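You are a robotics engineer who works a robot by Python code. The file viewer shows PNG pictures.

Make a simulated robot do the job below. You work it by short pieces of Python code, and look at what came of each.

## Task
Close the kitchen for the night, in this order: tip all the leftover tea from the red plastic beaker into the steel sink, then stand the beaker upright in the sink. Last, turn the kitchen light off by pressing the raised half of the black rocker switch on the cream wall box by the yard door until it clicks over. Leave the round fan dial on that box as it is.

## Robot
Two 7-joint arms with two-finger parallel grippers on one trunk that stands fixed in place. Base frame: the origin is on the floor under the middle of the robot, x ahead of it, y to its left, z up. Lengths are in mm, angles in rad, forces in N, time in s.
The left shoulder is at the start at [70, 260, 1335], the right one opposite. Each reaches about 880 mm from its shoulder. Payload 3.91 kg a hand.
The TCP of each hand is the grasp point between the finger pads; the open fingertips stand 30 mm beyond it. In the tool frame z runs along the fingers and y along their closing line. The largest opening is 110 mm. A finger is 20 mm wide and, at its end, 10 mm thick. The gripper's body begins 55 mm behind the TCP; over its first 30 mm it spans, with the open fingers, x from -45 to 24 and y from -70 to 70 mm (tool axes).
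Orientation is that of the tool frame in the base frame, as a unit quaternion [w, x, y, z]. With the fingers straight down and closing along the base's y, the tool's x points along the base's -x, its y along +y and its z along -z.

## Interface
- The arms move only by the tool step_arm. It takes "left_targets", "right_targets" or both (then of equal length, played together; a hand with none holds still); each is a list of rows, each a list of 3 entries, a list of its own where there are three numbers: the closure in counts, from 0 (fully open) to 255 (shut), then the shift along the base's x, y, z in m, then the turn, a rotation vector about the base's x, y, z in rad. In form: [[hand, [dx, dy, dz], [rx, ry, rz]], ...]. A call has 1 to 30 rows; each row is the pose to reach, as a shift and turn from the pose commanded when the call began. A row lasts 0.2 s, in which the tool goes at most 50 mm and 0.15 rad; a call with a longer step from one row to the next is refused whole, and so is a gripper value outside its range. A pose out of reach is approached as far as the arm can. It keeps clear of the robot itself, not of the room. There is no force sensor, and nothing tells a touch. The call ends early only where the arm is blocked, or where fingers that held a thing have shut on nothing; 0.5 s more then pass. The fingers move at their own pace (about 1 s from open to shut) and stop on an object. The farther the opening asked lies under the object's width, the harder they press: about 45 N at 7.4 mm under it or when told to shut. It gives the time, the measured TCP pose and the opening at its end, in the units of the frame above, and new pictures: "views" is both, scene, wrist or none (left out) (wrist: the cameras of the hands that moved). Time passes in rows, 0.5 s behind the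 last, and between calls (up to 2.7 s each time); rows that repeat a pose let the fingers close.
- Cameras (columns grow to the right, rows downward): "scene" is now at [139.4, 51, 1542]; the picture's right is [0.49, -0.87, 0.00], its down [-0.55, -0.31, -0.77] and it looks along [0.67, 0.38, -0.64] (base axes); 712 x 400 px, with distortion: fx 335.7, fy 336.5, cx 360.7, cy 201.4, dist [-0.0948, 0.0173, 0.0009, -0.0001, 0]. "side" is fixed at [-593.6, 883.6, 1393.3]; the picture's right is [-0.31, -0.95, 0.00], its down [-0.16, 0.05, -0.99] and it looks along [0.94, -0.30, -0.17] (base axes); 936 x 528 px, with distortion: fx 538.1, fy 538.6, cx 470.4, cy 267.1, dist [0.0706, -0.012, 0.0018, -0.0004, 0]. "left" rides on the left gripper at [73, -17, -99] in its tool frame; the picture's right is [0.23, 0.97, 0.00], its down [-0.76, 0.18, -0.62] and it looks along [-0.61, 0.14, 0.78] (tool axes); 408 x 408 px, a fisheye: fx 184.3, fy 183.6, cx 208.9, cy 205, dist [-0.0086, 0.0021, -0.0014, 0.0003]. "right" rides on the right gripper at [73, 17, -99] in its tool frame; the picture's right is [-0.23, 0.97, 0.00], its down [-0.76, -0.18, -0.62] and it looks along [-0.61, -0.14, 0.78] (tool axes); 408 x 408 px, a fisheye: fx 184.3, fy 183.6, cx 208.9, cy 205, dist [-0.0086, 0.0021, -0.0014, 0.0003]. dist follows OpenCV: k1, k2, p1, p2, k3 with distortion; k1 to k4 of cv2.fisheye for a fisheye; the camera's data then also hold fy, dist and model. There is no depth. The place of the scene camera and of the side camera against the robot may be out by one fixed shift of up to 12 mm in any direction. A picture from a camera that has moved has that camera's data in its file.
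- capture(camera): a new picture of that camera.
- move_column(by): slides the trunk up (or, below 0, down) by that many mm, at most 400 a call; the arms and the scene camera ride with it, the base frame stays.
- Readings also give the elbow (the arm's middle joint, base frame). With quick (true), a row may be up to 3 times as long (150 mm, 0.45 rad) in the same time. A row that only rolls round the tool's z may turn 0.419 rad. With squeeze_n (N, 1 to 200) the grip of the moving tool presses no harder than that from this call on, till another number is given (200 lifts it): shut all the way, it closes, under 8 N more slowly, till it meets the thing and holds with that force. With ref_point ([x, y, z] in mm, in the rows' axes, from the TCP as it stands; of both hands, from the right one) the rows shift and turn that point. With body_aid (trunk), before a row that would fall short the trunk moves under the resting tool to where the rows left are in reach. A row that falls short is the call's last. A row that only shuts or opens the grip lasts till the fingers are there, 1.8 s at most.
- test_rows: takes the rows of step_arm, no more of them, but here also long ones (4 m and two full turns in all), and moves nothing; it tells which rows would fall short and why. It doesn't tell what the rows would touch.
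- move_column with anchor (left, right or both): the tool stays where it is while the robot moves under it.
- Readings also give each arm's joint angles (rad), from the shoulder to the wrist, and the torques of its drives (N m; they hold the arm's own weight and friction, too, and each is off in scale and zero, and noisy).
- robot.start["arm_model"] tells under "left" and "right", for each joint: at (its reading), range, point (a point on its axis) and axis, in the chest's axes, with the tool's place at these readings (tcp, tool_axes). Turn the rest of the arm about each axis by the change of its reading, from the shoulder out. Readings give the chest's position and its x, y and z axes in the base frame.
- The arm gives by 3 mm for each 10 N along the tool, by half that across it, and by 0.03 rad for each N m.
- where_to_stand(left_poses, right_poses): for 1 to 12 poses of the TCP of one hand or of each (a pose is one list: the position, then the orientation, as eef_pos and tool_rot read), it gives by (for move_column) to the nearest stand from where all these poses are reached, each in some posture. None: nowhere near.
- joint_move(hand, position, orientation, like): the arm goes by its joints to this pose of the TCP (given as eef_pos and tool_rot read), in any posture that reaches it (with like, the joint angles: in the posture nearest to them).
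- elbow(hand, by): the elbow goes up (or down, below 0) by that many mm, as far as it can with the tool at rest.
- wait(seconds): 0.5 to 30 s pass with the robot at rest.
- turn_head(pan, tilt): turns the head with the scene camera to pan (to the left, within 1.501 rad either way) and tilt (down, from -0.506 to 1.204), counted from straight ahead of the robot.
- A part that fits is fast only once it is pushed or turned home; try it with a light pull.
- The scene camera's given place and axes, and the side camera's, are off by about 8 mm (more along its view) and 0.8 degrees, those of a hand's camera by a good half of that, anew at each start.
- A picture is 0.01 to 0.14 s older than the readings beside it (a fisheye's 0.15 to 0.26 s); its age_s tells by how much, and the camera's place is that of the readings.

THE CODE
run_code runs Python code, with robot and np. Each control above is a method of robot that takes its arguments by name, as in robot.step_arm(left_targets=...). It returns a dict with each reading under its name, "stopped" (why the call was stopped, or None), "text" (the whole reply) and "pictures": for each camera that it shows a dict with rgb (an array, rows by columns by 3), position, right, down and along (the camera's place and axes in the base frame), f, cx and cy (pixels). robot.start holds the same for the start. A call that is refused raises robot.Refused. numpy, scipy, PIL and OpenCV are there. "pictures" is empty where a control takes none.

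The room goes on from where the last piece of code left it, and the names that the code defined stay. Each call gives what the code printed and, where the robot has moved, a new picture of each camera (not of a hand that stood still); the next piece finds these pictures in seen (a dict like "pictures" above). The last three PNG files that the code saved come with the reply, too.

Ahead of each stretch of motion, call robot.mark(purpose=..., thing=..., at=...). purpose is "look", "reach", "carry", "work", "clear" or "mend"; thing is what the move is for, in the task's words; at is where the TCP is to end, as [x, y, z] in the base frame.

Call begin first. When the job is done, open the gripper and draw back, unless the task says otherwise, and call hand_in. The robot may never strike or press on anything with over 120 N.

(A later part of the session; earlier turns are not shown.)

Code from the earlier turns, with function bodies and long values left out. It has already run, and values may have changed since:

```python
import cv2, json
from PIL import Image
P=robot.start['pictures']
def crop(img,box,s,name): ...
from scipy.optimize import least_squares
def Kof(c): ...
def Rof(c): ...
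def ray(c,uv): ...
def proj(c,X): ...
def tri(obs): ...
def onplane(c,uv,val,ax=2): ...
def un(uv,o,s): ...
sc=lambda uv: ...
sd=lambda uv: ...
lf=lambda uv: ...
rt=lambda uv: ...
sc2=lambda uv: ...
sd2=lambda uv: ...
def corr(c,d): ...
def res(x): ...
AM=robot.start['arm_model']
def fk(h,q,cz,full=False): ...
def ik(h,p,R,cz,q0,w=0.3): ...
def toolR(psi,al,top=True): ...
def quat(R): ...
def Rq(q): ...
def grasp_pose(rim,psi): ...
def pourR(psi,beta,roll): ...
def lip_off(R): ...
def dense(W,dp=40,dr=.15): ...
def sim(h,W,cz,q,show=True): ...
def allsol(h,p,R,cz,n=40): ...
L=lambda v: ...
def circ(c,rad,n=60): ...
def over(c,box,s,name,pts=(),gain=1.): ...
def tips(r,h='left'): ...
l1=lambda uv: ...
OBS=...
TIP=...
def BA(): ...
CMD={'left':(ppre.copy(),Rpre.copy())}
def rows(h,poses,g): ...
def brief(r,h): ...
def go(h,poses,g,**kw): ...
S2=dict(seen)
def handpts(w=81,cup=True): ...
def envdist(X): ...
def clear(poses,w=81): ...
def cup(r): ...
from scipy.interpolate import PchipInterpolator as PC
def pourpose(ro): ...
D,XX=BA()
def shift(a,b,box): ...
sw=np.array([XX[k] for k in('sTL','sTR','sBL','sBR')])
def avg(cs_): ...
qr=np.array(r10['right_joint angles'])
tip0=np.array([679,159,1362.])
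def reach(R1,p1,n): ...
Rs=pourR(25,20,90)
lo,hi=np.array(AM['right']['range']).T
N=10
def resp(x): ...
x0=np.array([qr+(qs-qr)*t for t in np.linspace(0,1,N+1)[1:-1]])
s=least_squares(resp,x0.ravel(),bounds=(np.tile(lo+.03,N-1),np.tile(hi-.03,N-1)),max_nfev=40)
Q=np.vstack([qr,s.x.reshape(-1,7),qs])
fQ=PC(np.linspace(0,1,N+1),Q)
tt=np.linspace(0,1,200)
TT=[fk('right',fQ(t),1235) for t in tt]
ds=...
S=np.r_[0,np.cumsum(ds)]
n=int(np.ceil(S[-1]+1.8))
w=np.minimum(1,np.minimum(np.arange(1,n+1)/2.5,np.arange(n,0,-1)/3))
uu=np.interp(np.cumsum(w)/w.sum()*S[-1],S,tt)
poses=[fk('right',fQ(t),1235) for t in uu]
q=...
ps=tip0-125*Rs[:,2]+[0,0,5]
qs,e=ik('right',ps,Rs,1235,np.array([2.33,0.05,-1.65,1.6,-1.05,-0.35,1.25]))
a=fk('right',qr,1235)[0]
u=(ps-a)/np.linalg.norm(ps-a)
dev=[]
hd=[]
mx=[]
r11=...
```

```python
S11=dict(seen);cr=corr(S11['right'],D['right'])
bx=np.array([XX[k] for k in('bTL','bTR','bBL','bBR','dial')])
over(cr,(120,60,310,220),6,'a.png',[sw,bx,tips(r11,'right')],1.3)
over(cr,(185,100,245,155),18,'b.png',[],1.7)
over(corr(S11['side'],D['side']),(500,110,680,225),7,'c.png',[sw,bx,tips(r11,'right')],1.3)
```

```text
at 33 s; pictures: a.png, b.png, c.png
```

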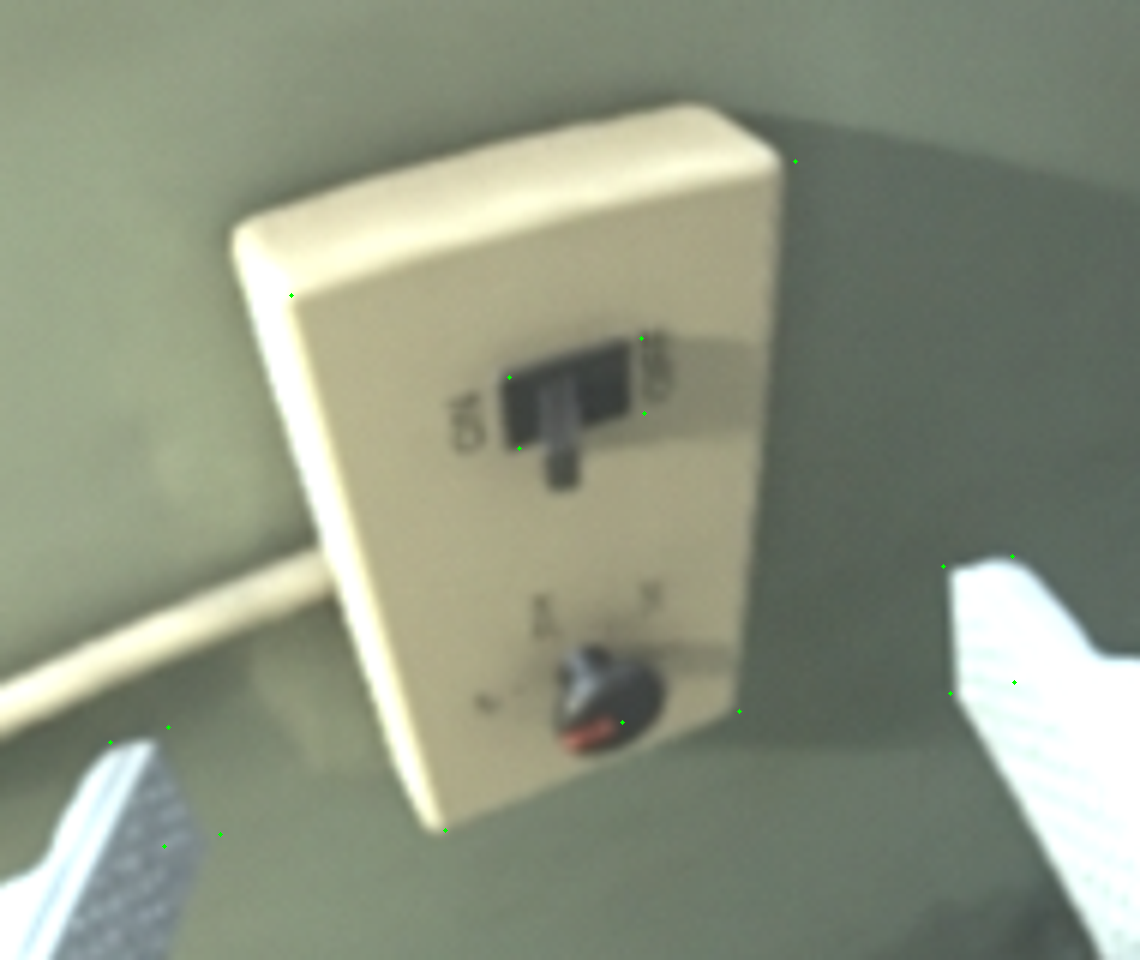

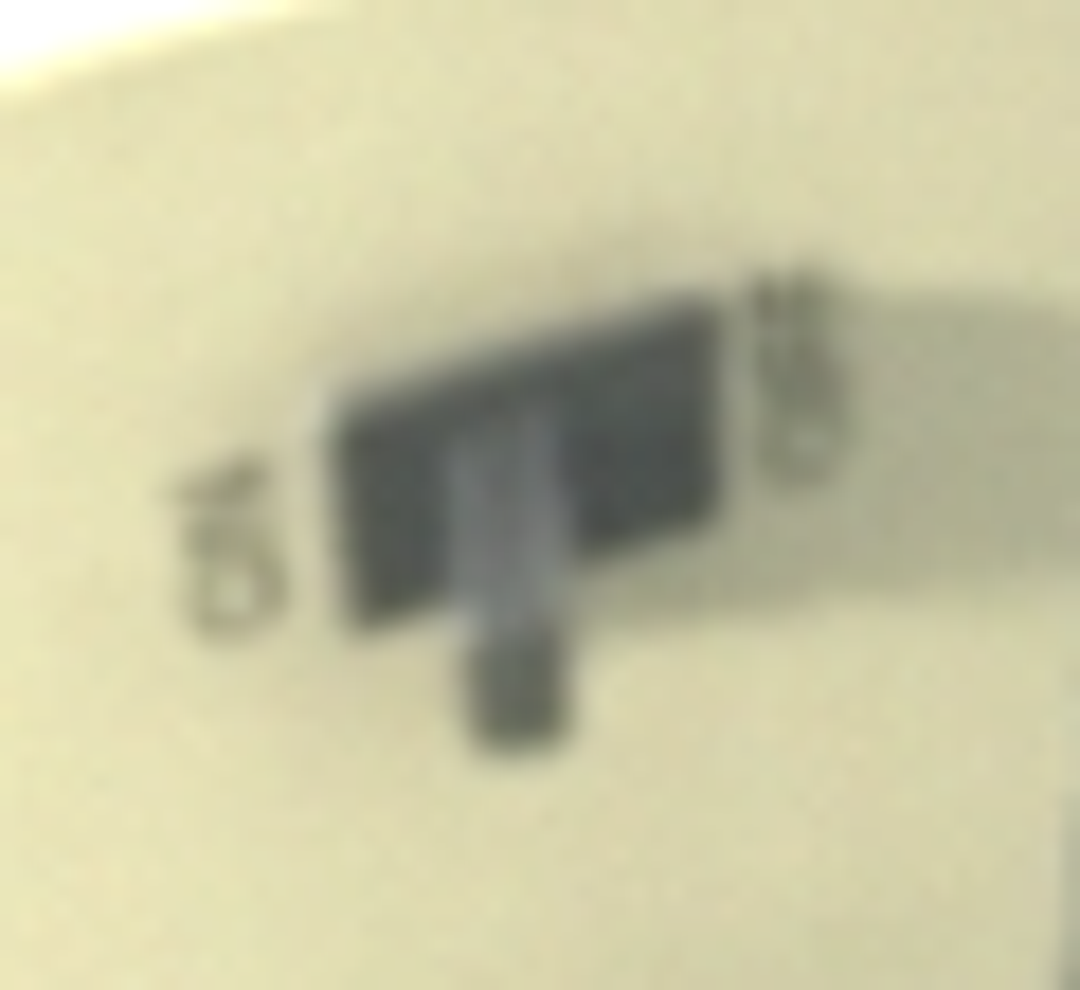

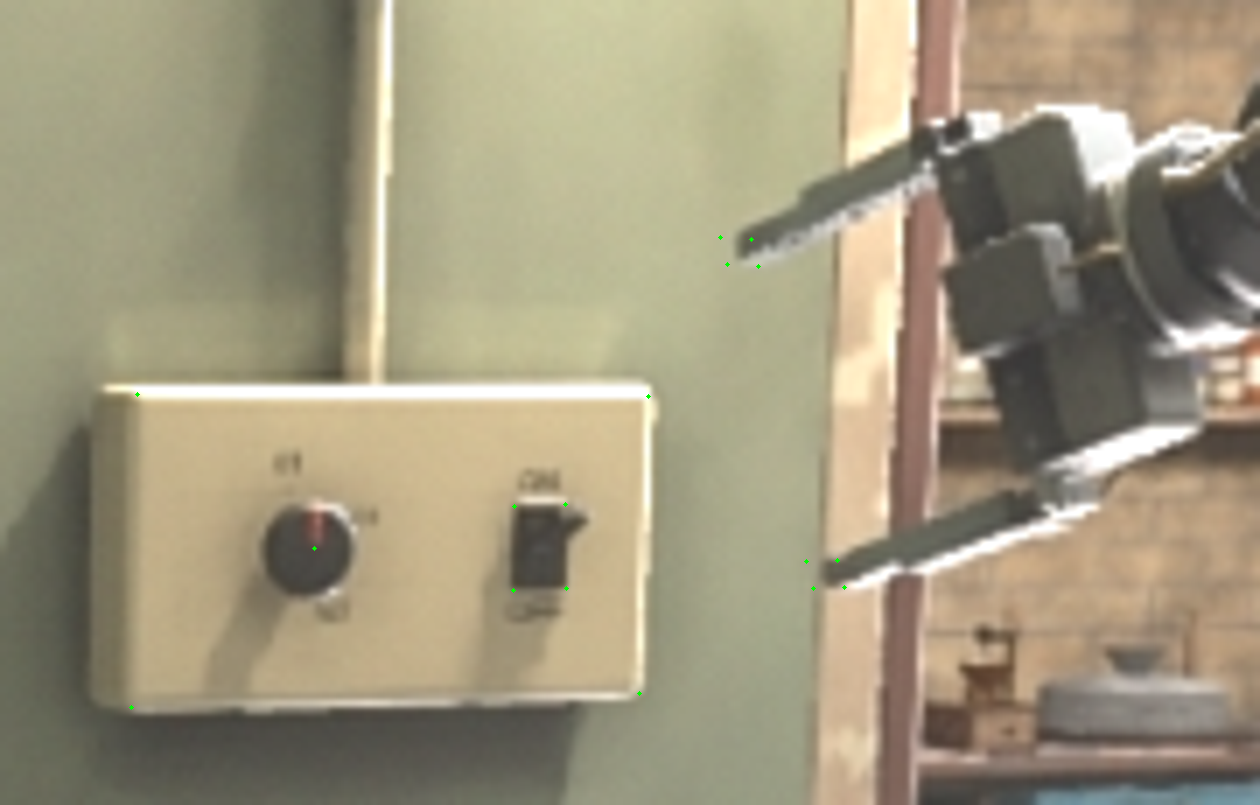

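```python
ra=lambda uv:un(uv,(120,60),6);rb=lambda uv:un(uv,(185,100),18)
for k,uv in dict(bTR=(293,295),bBR=(781,163),bTL=(437,833),bBL=(735,715),dial=(615,722)).items(): OBS.append(('right',S11['right'],k,ra(uv)))
for k,uv in dict(sTR=(332,425),sTL=(357,640),sBR=(722,300),sBL=(722,518),lev=(518,688)).items(): OBS.append(('right',S11['right'],k,rb(uv)))
OBS+=[('scene',S2['scene'],'lev',un((535,130),(440,0),14)),('scene',P['scene'],'lev',sc2((772,545))),('side',P['side'],'lev',un((512,378),(560,168),24))]
for k,uv in dict(sTL=(492,58),sTR=(697,85),sBL=(434,372),sBR=(636,398)).items(): OBS.append(('scene',S2['scene'],k,un(uv,(440,0),14)))
TIP+=[('right',S11['right'],r11,'right',sx,sy,0,ra(uv)) for sx,sy,uv in((1,-1,(155,738)),(-1,-1,(208,843)),(1,1,(949,571)),(-1,1,(957,697)))]
TIP+=[('side',S11['side'],r11,'right',-1,sy,4,un(uv,(500,110),7)) for sy,uv in((-1,(736,250)),(1,(820,577)))]
D,XX=BA();print(D)
for k in('bTL','bTR','bBL','bBR','sTL','sTR','sBL','sBR','lev','dial'): print(k,XX[k].round(1))
```

```text
out left fl [0.178 2.51 ]
  out left cap [0.79  1.964]
  out left wallcorner [0.816 2.253]
  out left nr [-1.652 -0.551]
  out left wallcorner [-1.082 -2.188]
  out left bfl [-1.891 -0.553]
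  out left bnl [-1.806 -1.273]
  out left nr [ 1.928 -0.082]
  out left fl [-0.152  2.194]
  out left bnl [ 1.756 -0.11 ]
  tip left [0.521 0.141]
  tip left [0.44  0.932]
  tip left [-1.491 -0.081]
  tip left [-1.695 -0.259]
  tip right [-0.041 -0.289]
  tip right [0.469 0.284]
  tip side [ 0.22  -0.733]
  tip side [-0.324 -0.064]
  tip side [-0.658 -0.586]
  tip side [ 0.062 -0.15 ]
  tip right [ 0.204 -0.094]
  tip right [ 0.039 -0.265]
  tip right [-0.202  0.345]
  tip right [-0.561  0.056]
  tip side [-0.197  0.542]
  tip side [-0.124 -0.529]
cost 78.16444617345066 [-2.498 -0.433  0.546]
{'scene': array([ -0.282,   5.39 , -10.101,  -0.002,   0.008,  -0.004]), 'side': array([ 2.116,  3.498,  2.693, -0.004,  0.002, -0.001]), 'left': array([ 0.715,  5.256, -7.38 ,  0.004, -0.005, -0.001]), 'right': array([ 1.276,  0.92 ,  1.763, -0.007, -0.012,  0.001])}
bTL [ 706.8  325.8 1407.3]
bTR [ 707.   114.2 1406. ]
bBL [ 706.6  325.9 1293.3]
bBR [ 706.9  112.6 1294.7]
sTL [ 703.3  171.5 1366.4]
sTR [ 702.8  149.6 1366.5]
sBL [ 703.5  171.5 1334.3]
sBR [ 702.6  148.9 1334.9]
lev [ 680.3  160.3 1362.5]
dial [ 682.3  264.5 1351.4]
at 33 s; pictures: none, as the robot has not moved
```

```python
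Rp=pourR(20,16,90);E=np.array([0,10,29.])
def edge(x,z,y=160.3): return np.array([x,y,z])-Rp@E,Rp
p1=edge(664,1378,156)[0];p0=CMD['right'][0]
poses=[(p0+(p1-p0)*t,pourR(25-5*t,20-4*t,90)) for t in(.1,.3,.55,.78,.93,1)]
print(robot.test_rows(right_targets=rows('right',poses+[edge(687,1374),edge(687,1343)],255))['text'])
q=np.array(r11['right_joint angles'])
for p,R in (poses[-1],edge(687,1374),edge(687,1346)): q,e=ik('right',p,R,1235,q,1.);print(q.round(2),e)
robot.mark(purpose='reach',thing='black rocker switch',at=L(p1))
r12=go('right',poses,255,views='both')
c12=r12['pictures']['right'];cr=corr(c12,D['right']);s12=robot.capture(camera='side')['pictures']['side']
sw=np.array([XX[k] for k in('sTL','sTR','sBL','sBR','lev')])
over(cr,(150,80,290,220),7,'a.png',[sw,tips(r12,'right')],1.2)
over(corr(s12,D['side']),(540,140,660,220),10,'b.png',[sw,tips(r12,'right')],1.3)
over(corr(r12['pictures']['scene'],D['scene']),(420,0,560,70),9,'c.png',[sw,tips(r12,'right')],1.3)
```

```text
every row is in reach
[ 2.27 -0.15 -1.67  1.27 -1.01 -0.45  1.12] 0.002923698373099072
[ 2.23 -0.17 -1.69  1.17 -0.96 -0.44  1.04] 0.0038172560411546146
[ 2.22 -0.17 -1.75  1.24 -0.93 -0.47  1.1 ] 0.0001515073246294289
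t 34.5 stopped None pos [641.1, 145.6, 1393.5] w 0.0 
 q [2.262, -0.145, -1.66, 1.276, -1.019, -0.461, 1.119] elbow [358.0, -175.7, 1466.8] 
 tau [19.87, 6.35, 5.72, -4.52, 0.88, -0.8, 0.01] chest [0.5, 0.0, 1234.6]
 err [ 0.7 -1.8 -2.1] [ 0.003  0.001 -0.003]
at 35 s; pictures: scene, right, side, a.png, b.png, c.png
```

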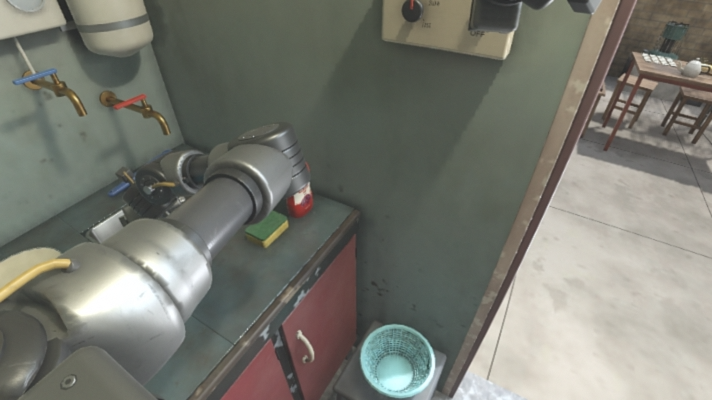

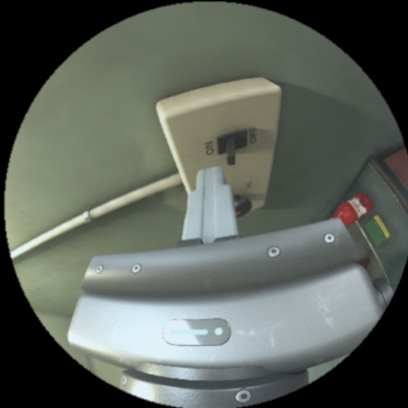

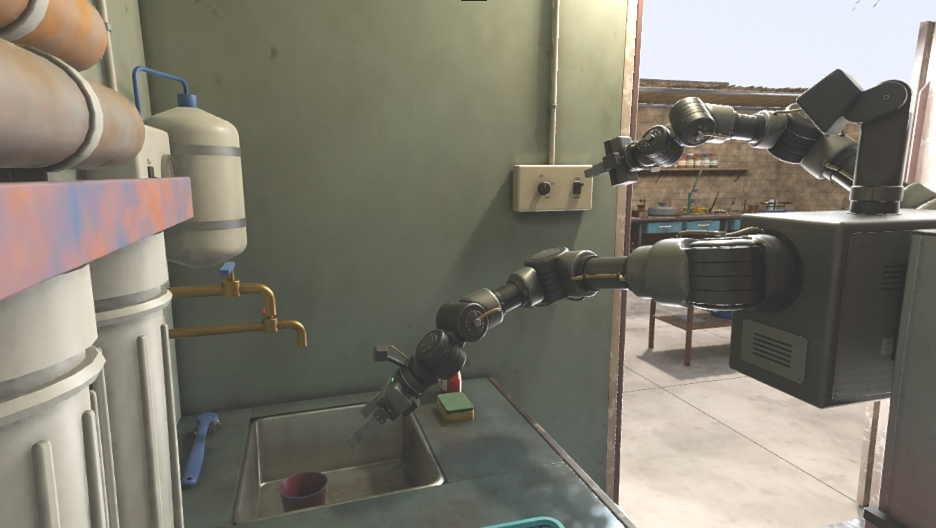

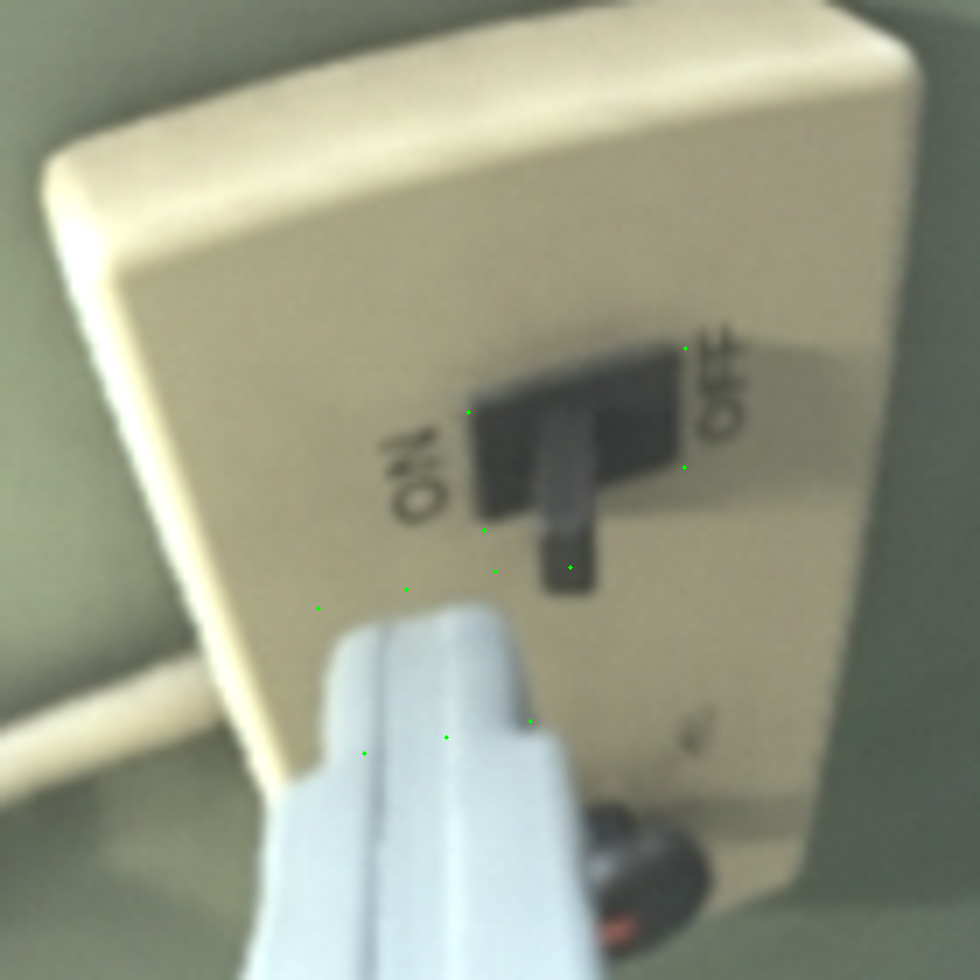

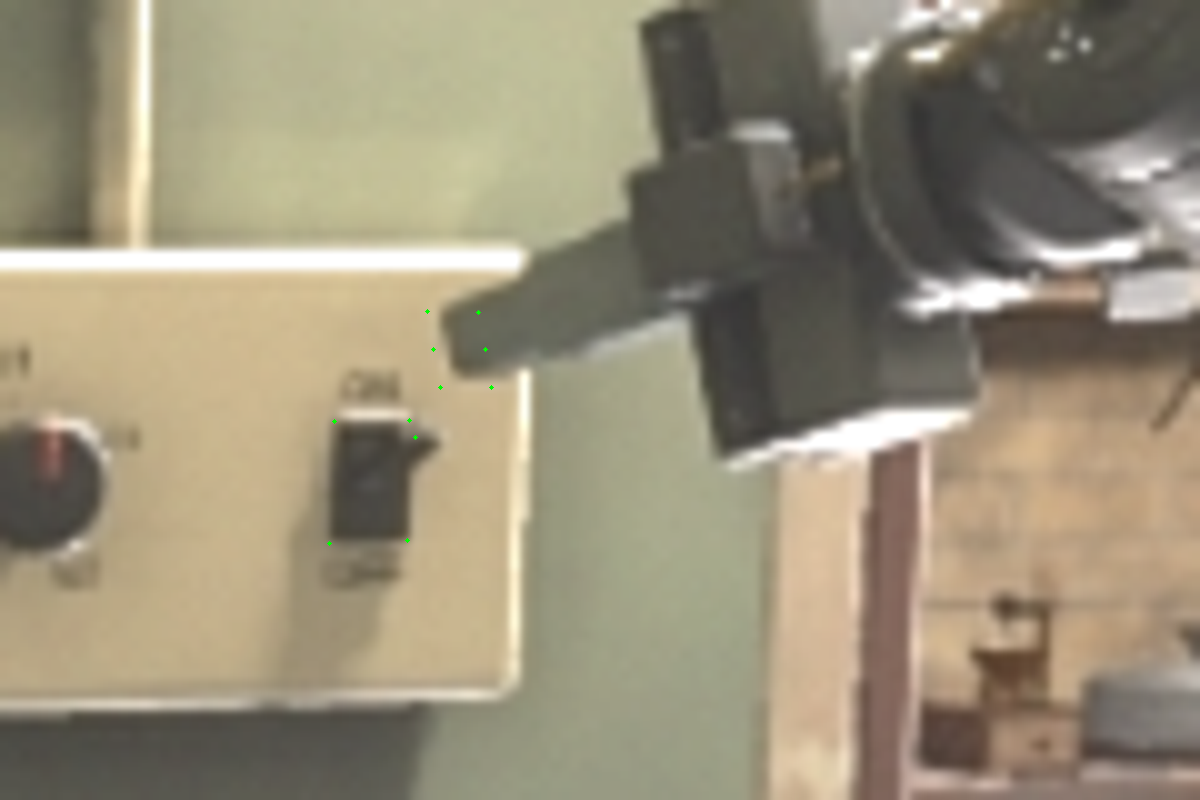

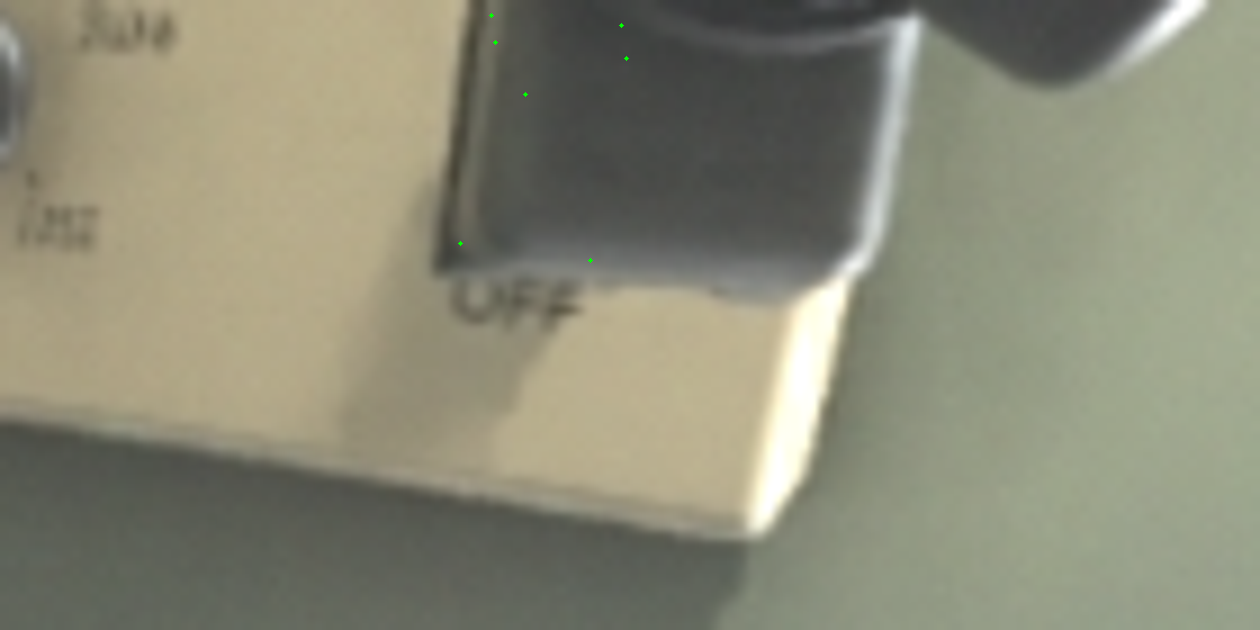

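```python
poses=[edge(676,1377,159),edge(687,1374),edge(690,1368),edge(690,1361),edge(690,1355),edge(690,1350),edge(690,1347.5)]
robot.mark(purpose='work',thing='black rocker switch',at=L(poses[-1][0]))
r13=go('right',poses,255,views='wrist')
c13=r13['pictures']['right'];cr=corr(c13,D['right']);s13=robot.capture(camera='side')['pictures']['side']
over(cr,(140,80,280,220),7,'a.png',[sw],1.3)
over(corr(s13,D['side']),(520,140,640,220),10,'b.png',[sw],1.4)
```

```text
t 36.6 stopped None pos [666.9, 151.1, 1365.4] w 0.0 
 q [2.204, -0.164, -1.723, 1.225, -0.932, -0.476, 1.073] elbow [370.3, -166.2, 1451.0] 
 tau [21.58, 6.95, 6.5, -4.23, 0.81, -0.77, 0.05] chest [0.5, 0.2, 1234.7]
 err [ 0.5 -0.6  0.3] [ 0.003  0.001 -0.003]
at 37 s; pictures: scene, right, side, a.png, b.png
```

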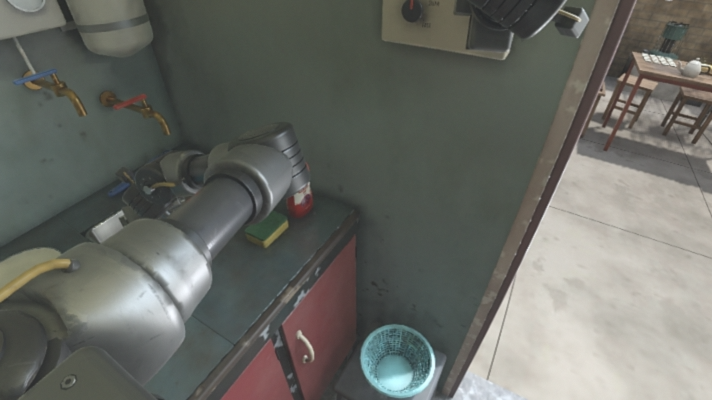

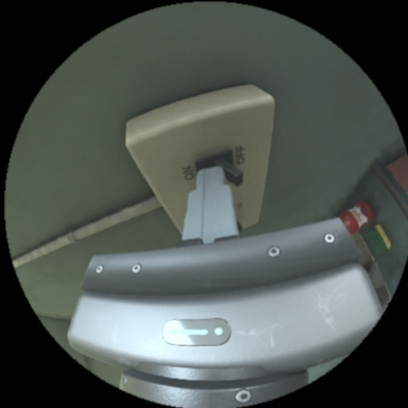

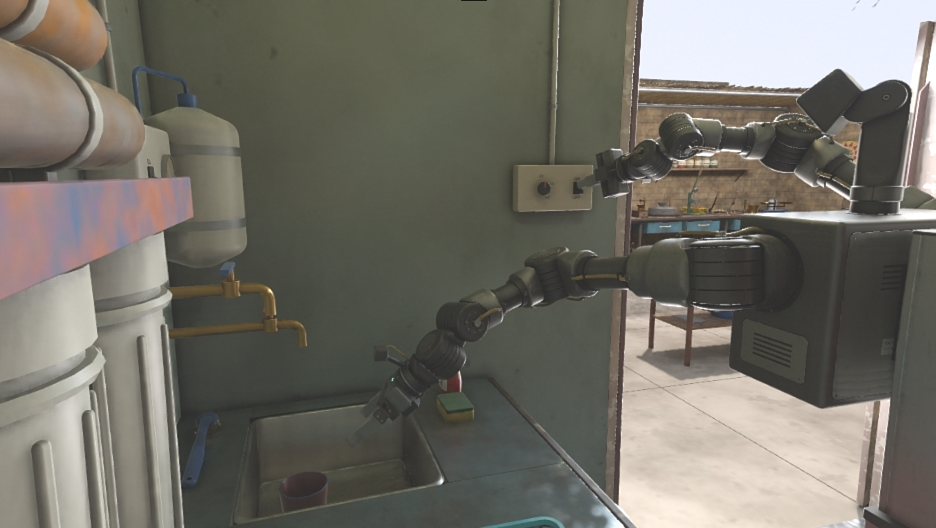

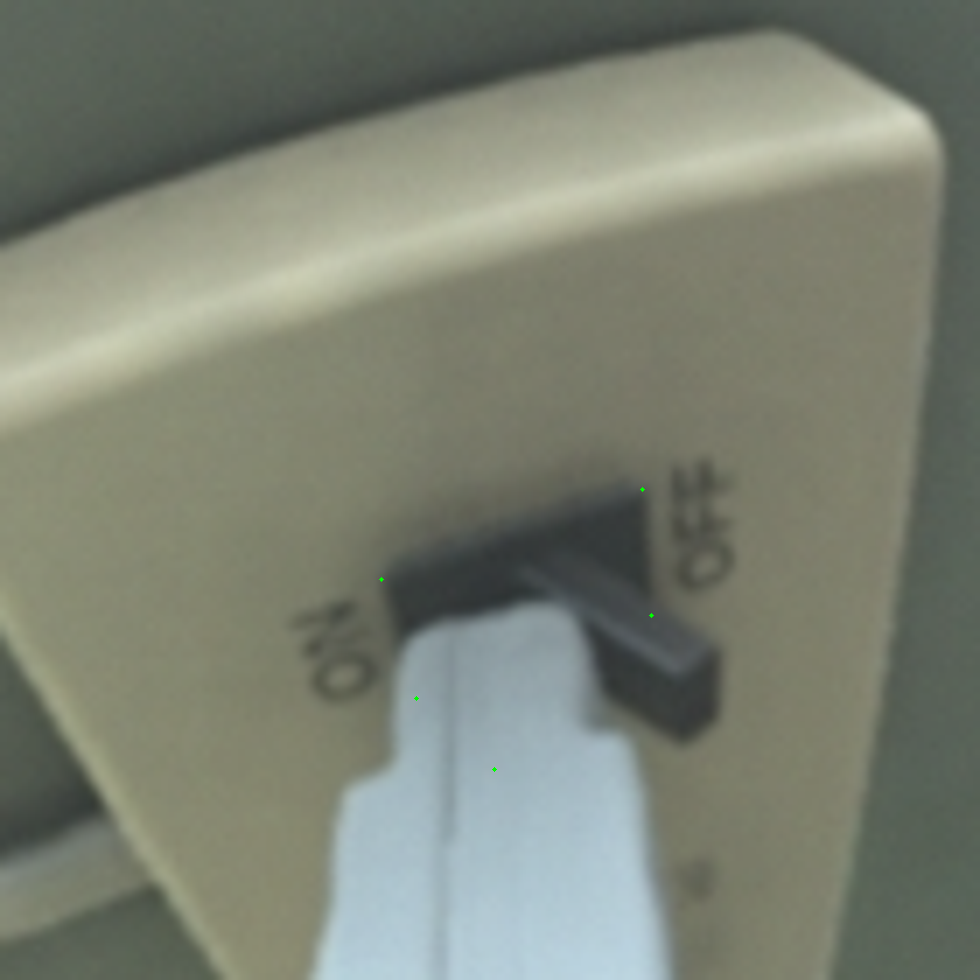

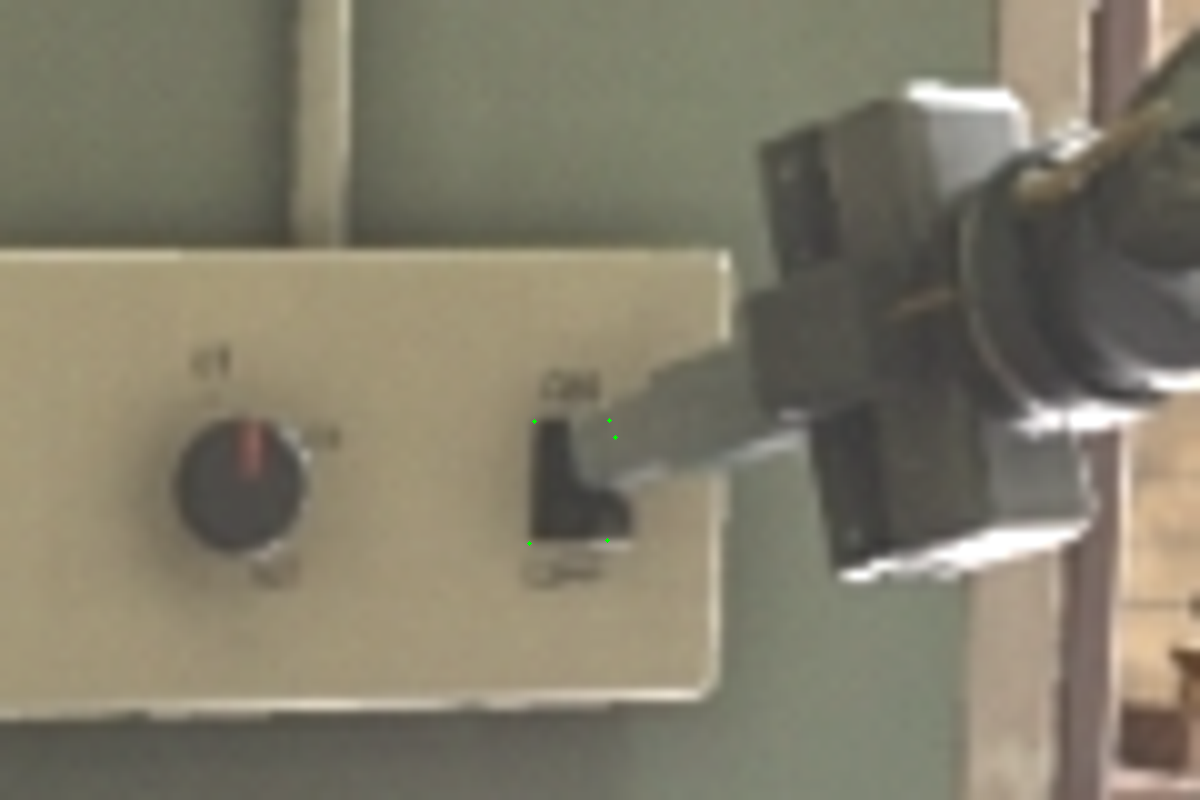

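```python
p0=CMD['right'][0];ds=(10,32,62,95,122,140,146)
poses=[(p0-d*Rp[:,2],Rp) for d in ds];g=[255,255,255,0,0,0,0]
t=robot.test_rows(right_targets=rows('right',poses,g))['text'];print(t)
if t.startswith('every'):
    robot.mark(purpose='clear',thing='black rocker switch',at=L(poses[-1][0]))
    r14=go('right',poses,g,views='both')
    over(r14['pictures']['right'],(120,60,300,220),6,'a.png',[],1.4)
    over(robot.capture(camera='left')['pictures']['left'],(0,0,408,330),3,'b.png',[],1.5)
    s14=robot.capture(camera='side')['pictures']['side']
    Image.fromarray(np.vstack([P['side']['rgb'][150:528,160:660],np.clip(s14['rgb'][150:528,160:660]*1.25,0,255).astype(np.uint8)])).resize((900,1361),Image.BICUBIC).save('c.png')
```

```text
every row is in reach
t 38.6 stopped None pos [532.5, 102.4, 1405.7] w 109.9 
 q [2.477, -0.044, -1.632, 1.726, -1.232, -0.417, 1.55] elbow [301.5, -212.9, 1528.9] 
 tau [15.78, 7.49, 5.63, -4.74, -0.11, -0.83, -0.01] chest [0.5, 0.2, 1234.0]
 err [-2.  -1.3  0.4] [ 0.001  0.004 -0.002]
at 39 s; pictures: scene, right, side, a.png, b.png, c.png
```

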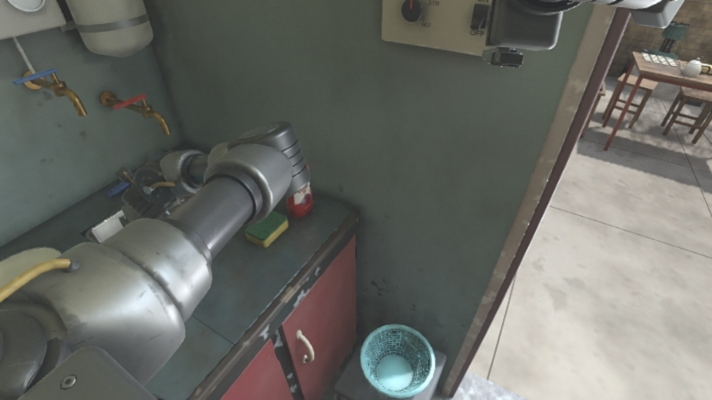

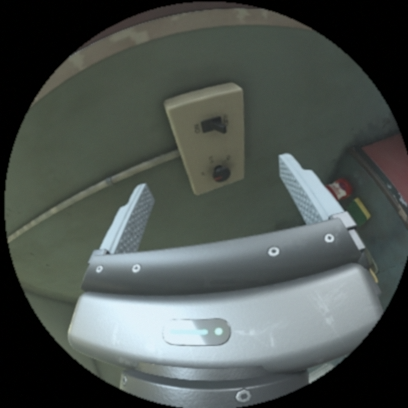

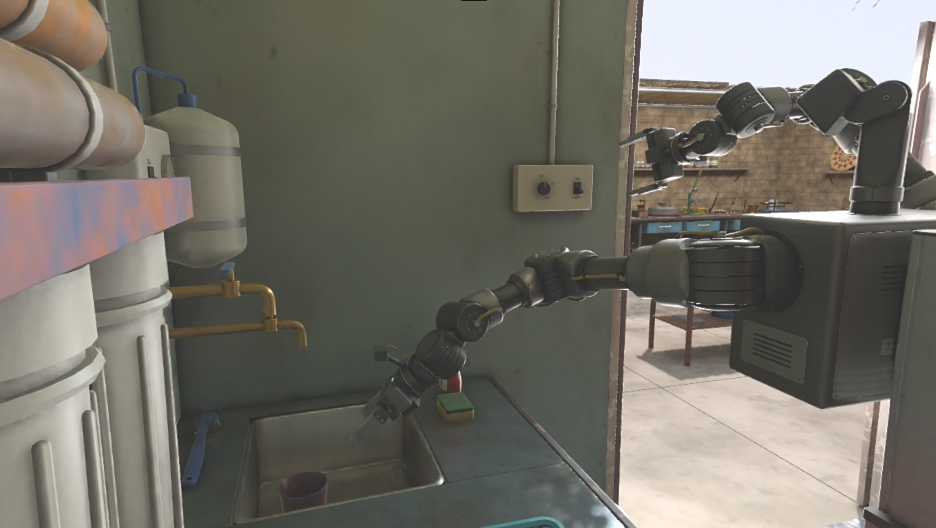

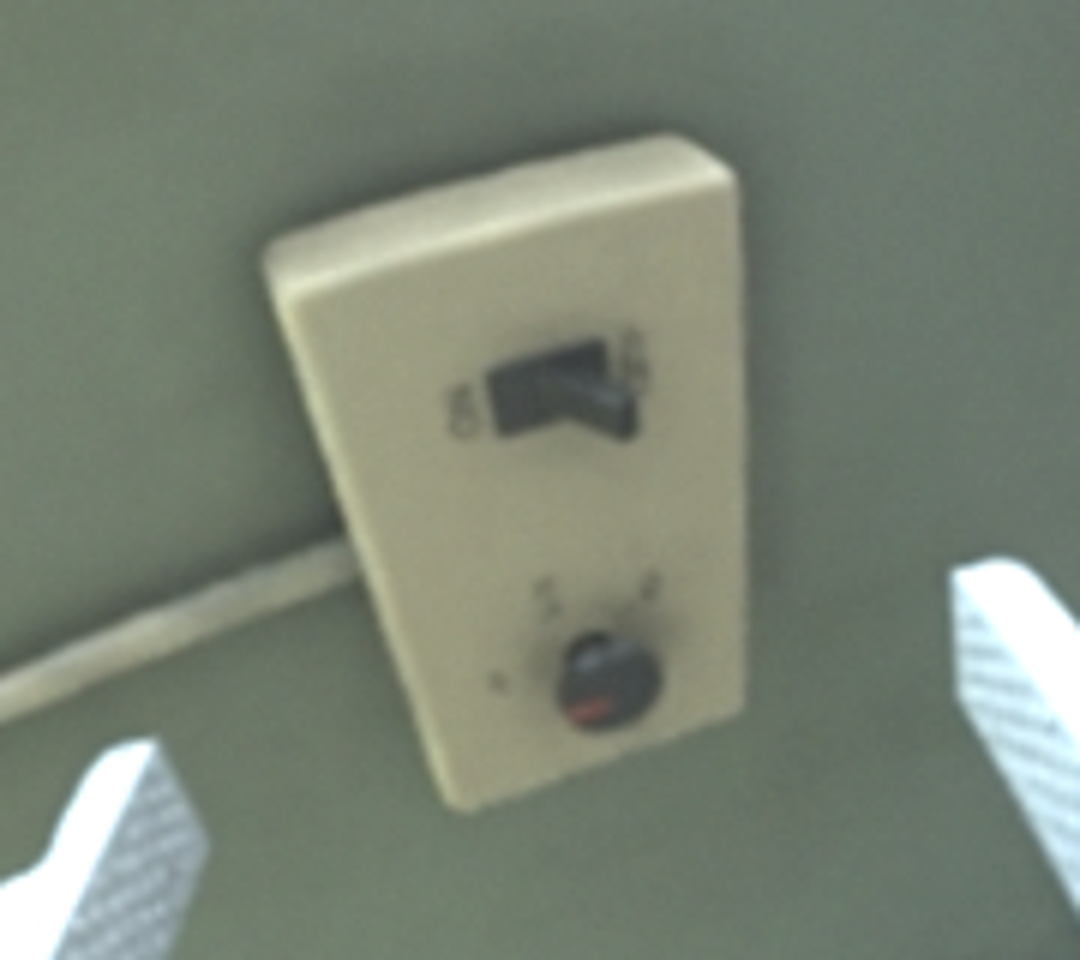

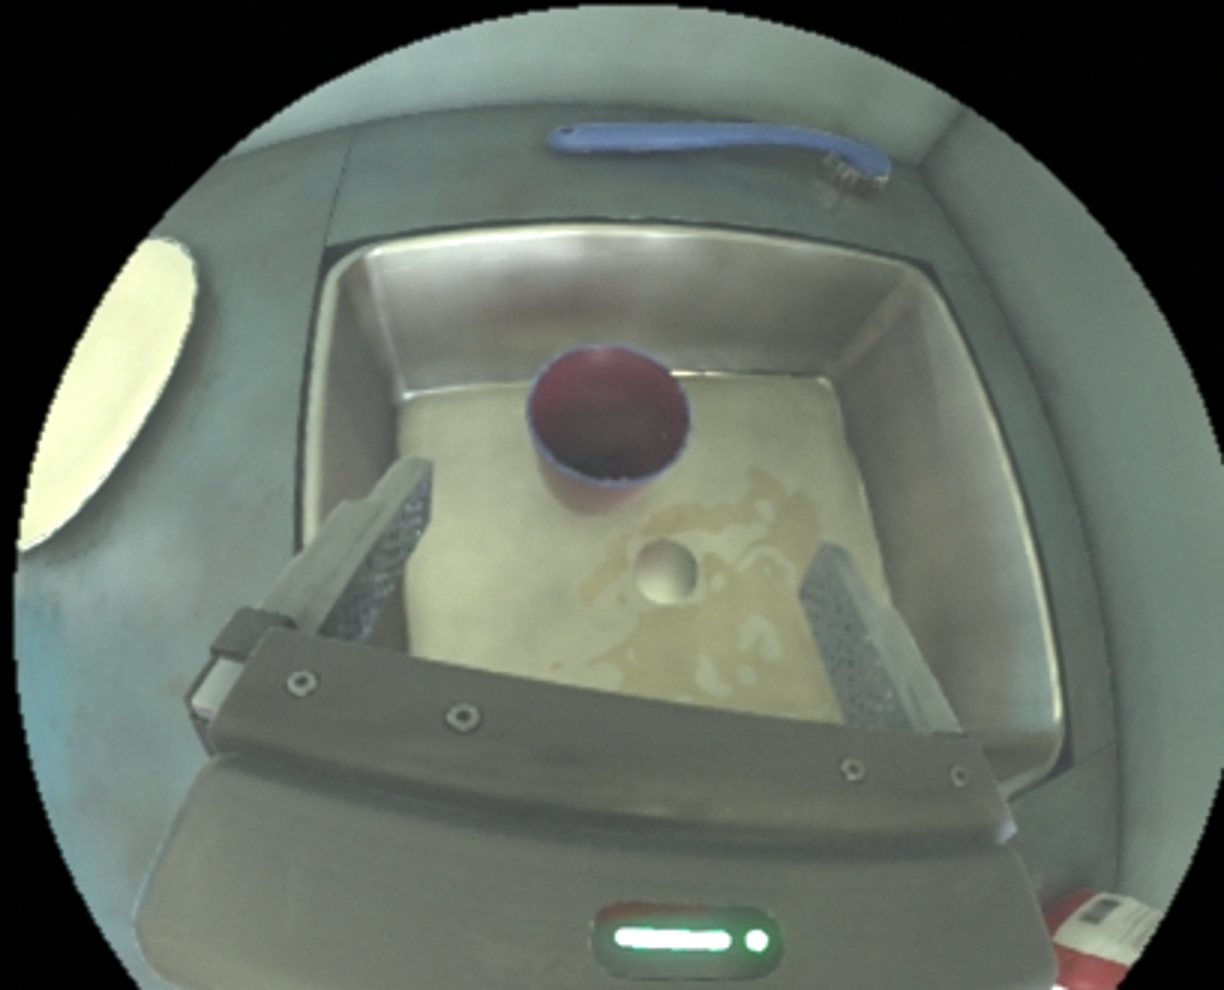

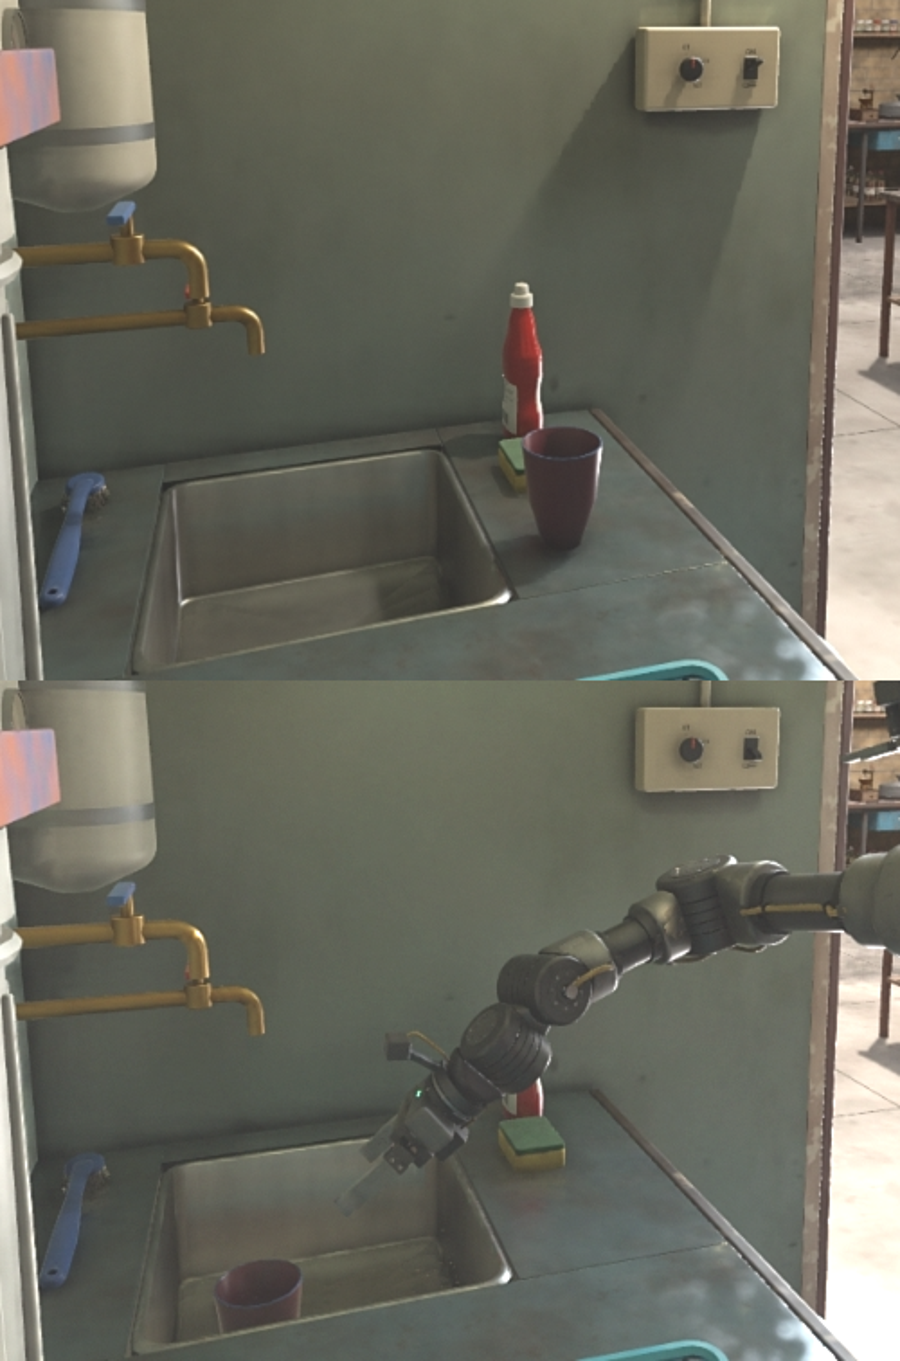

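Request:
hand_in()

```text
Handed in.
```

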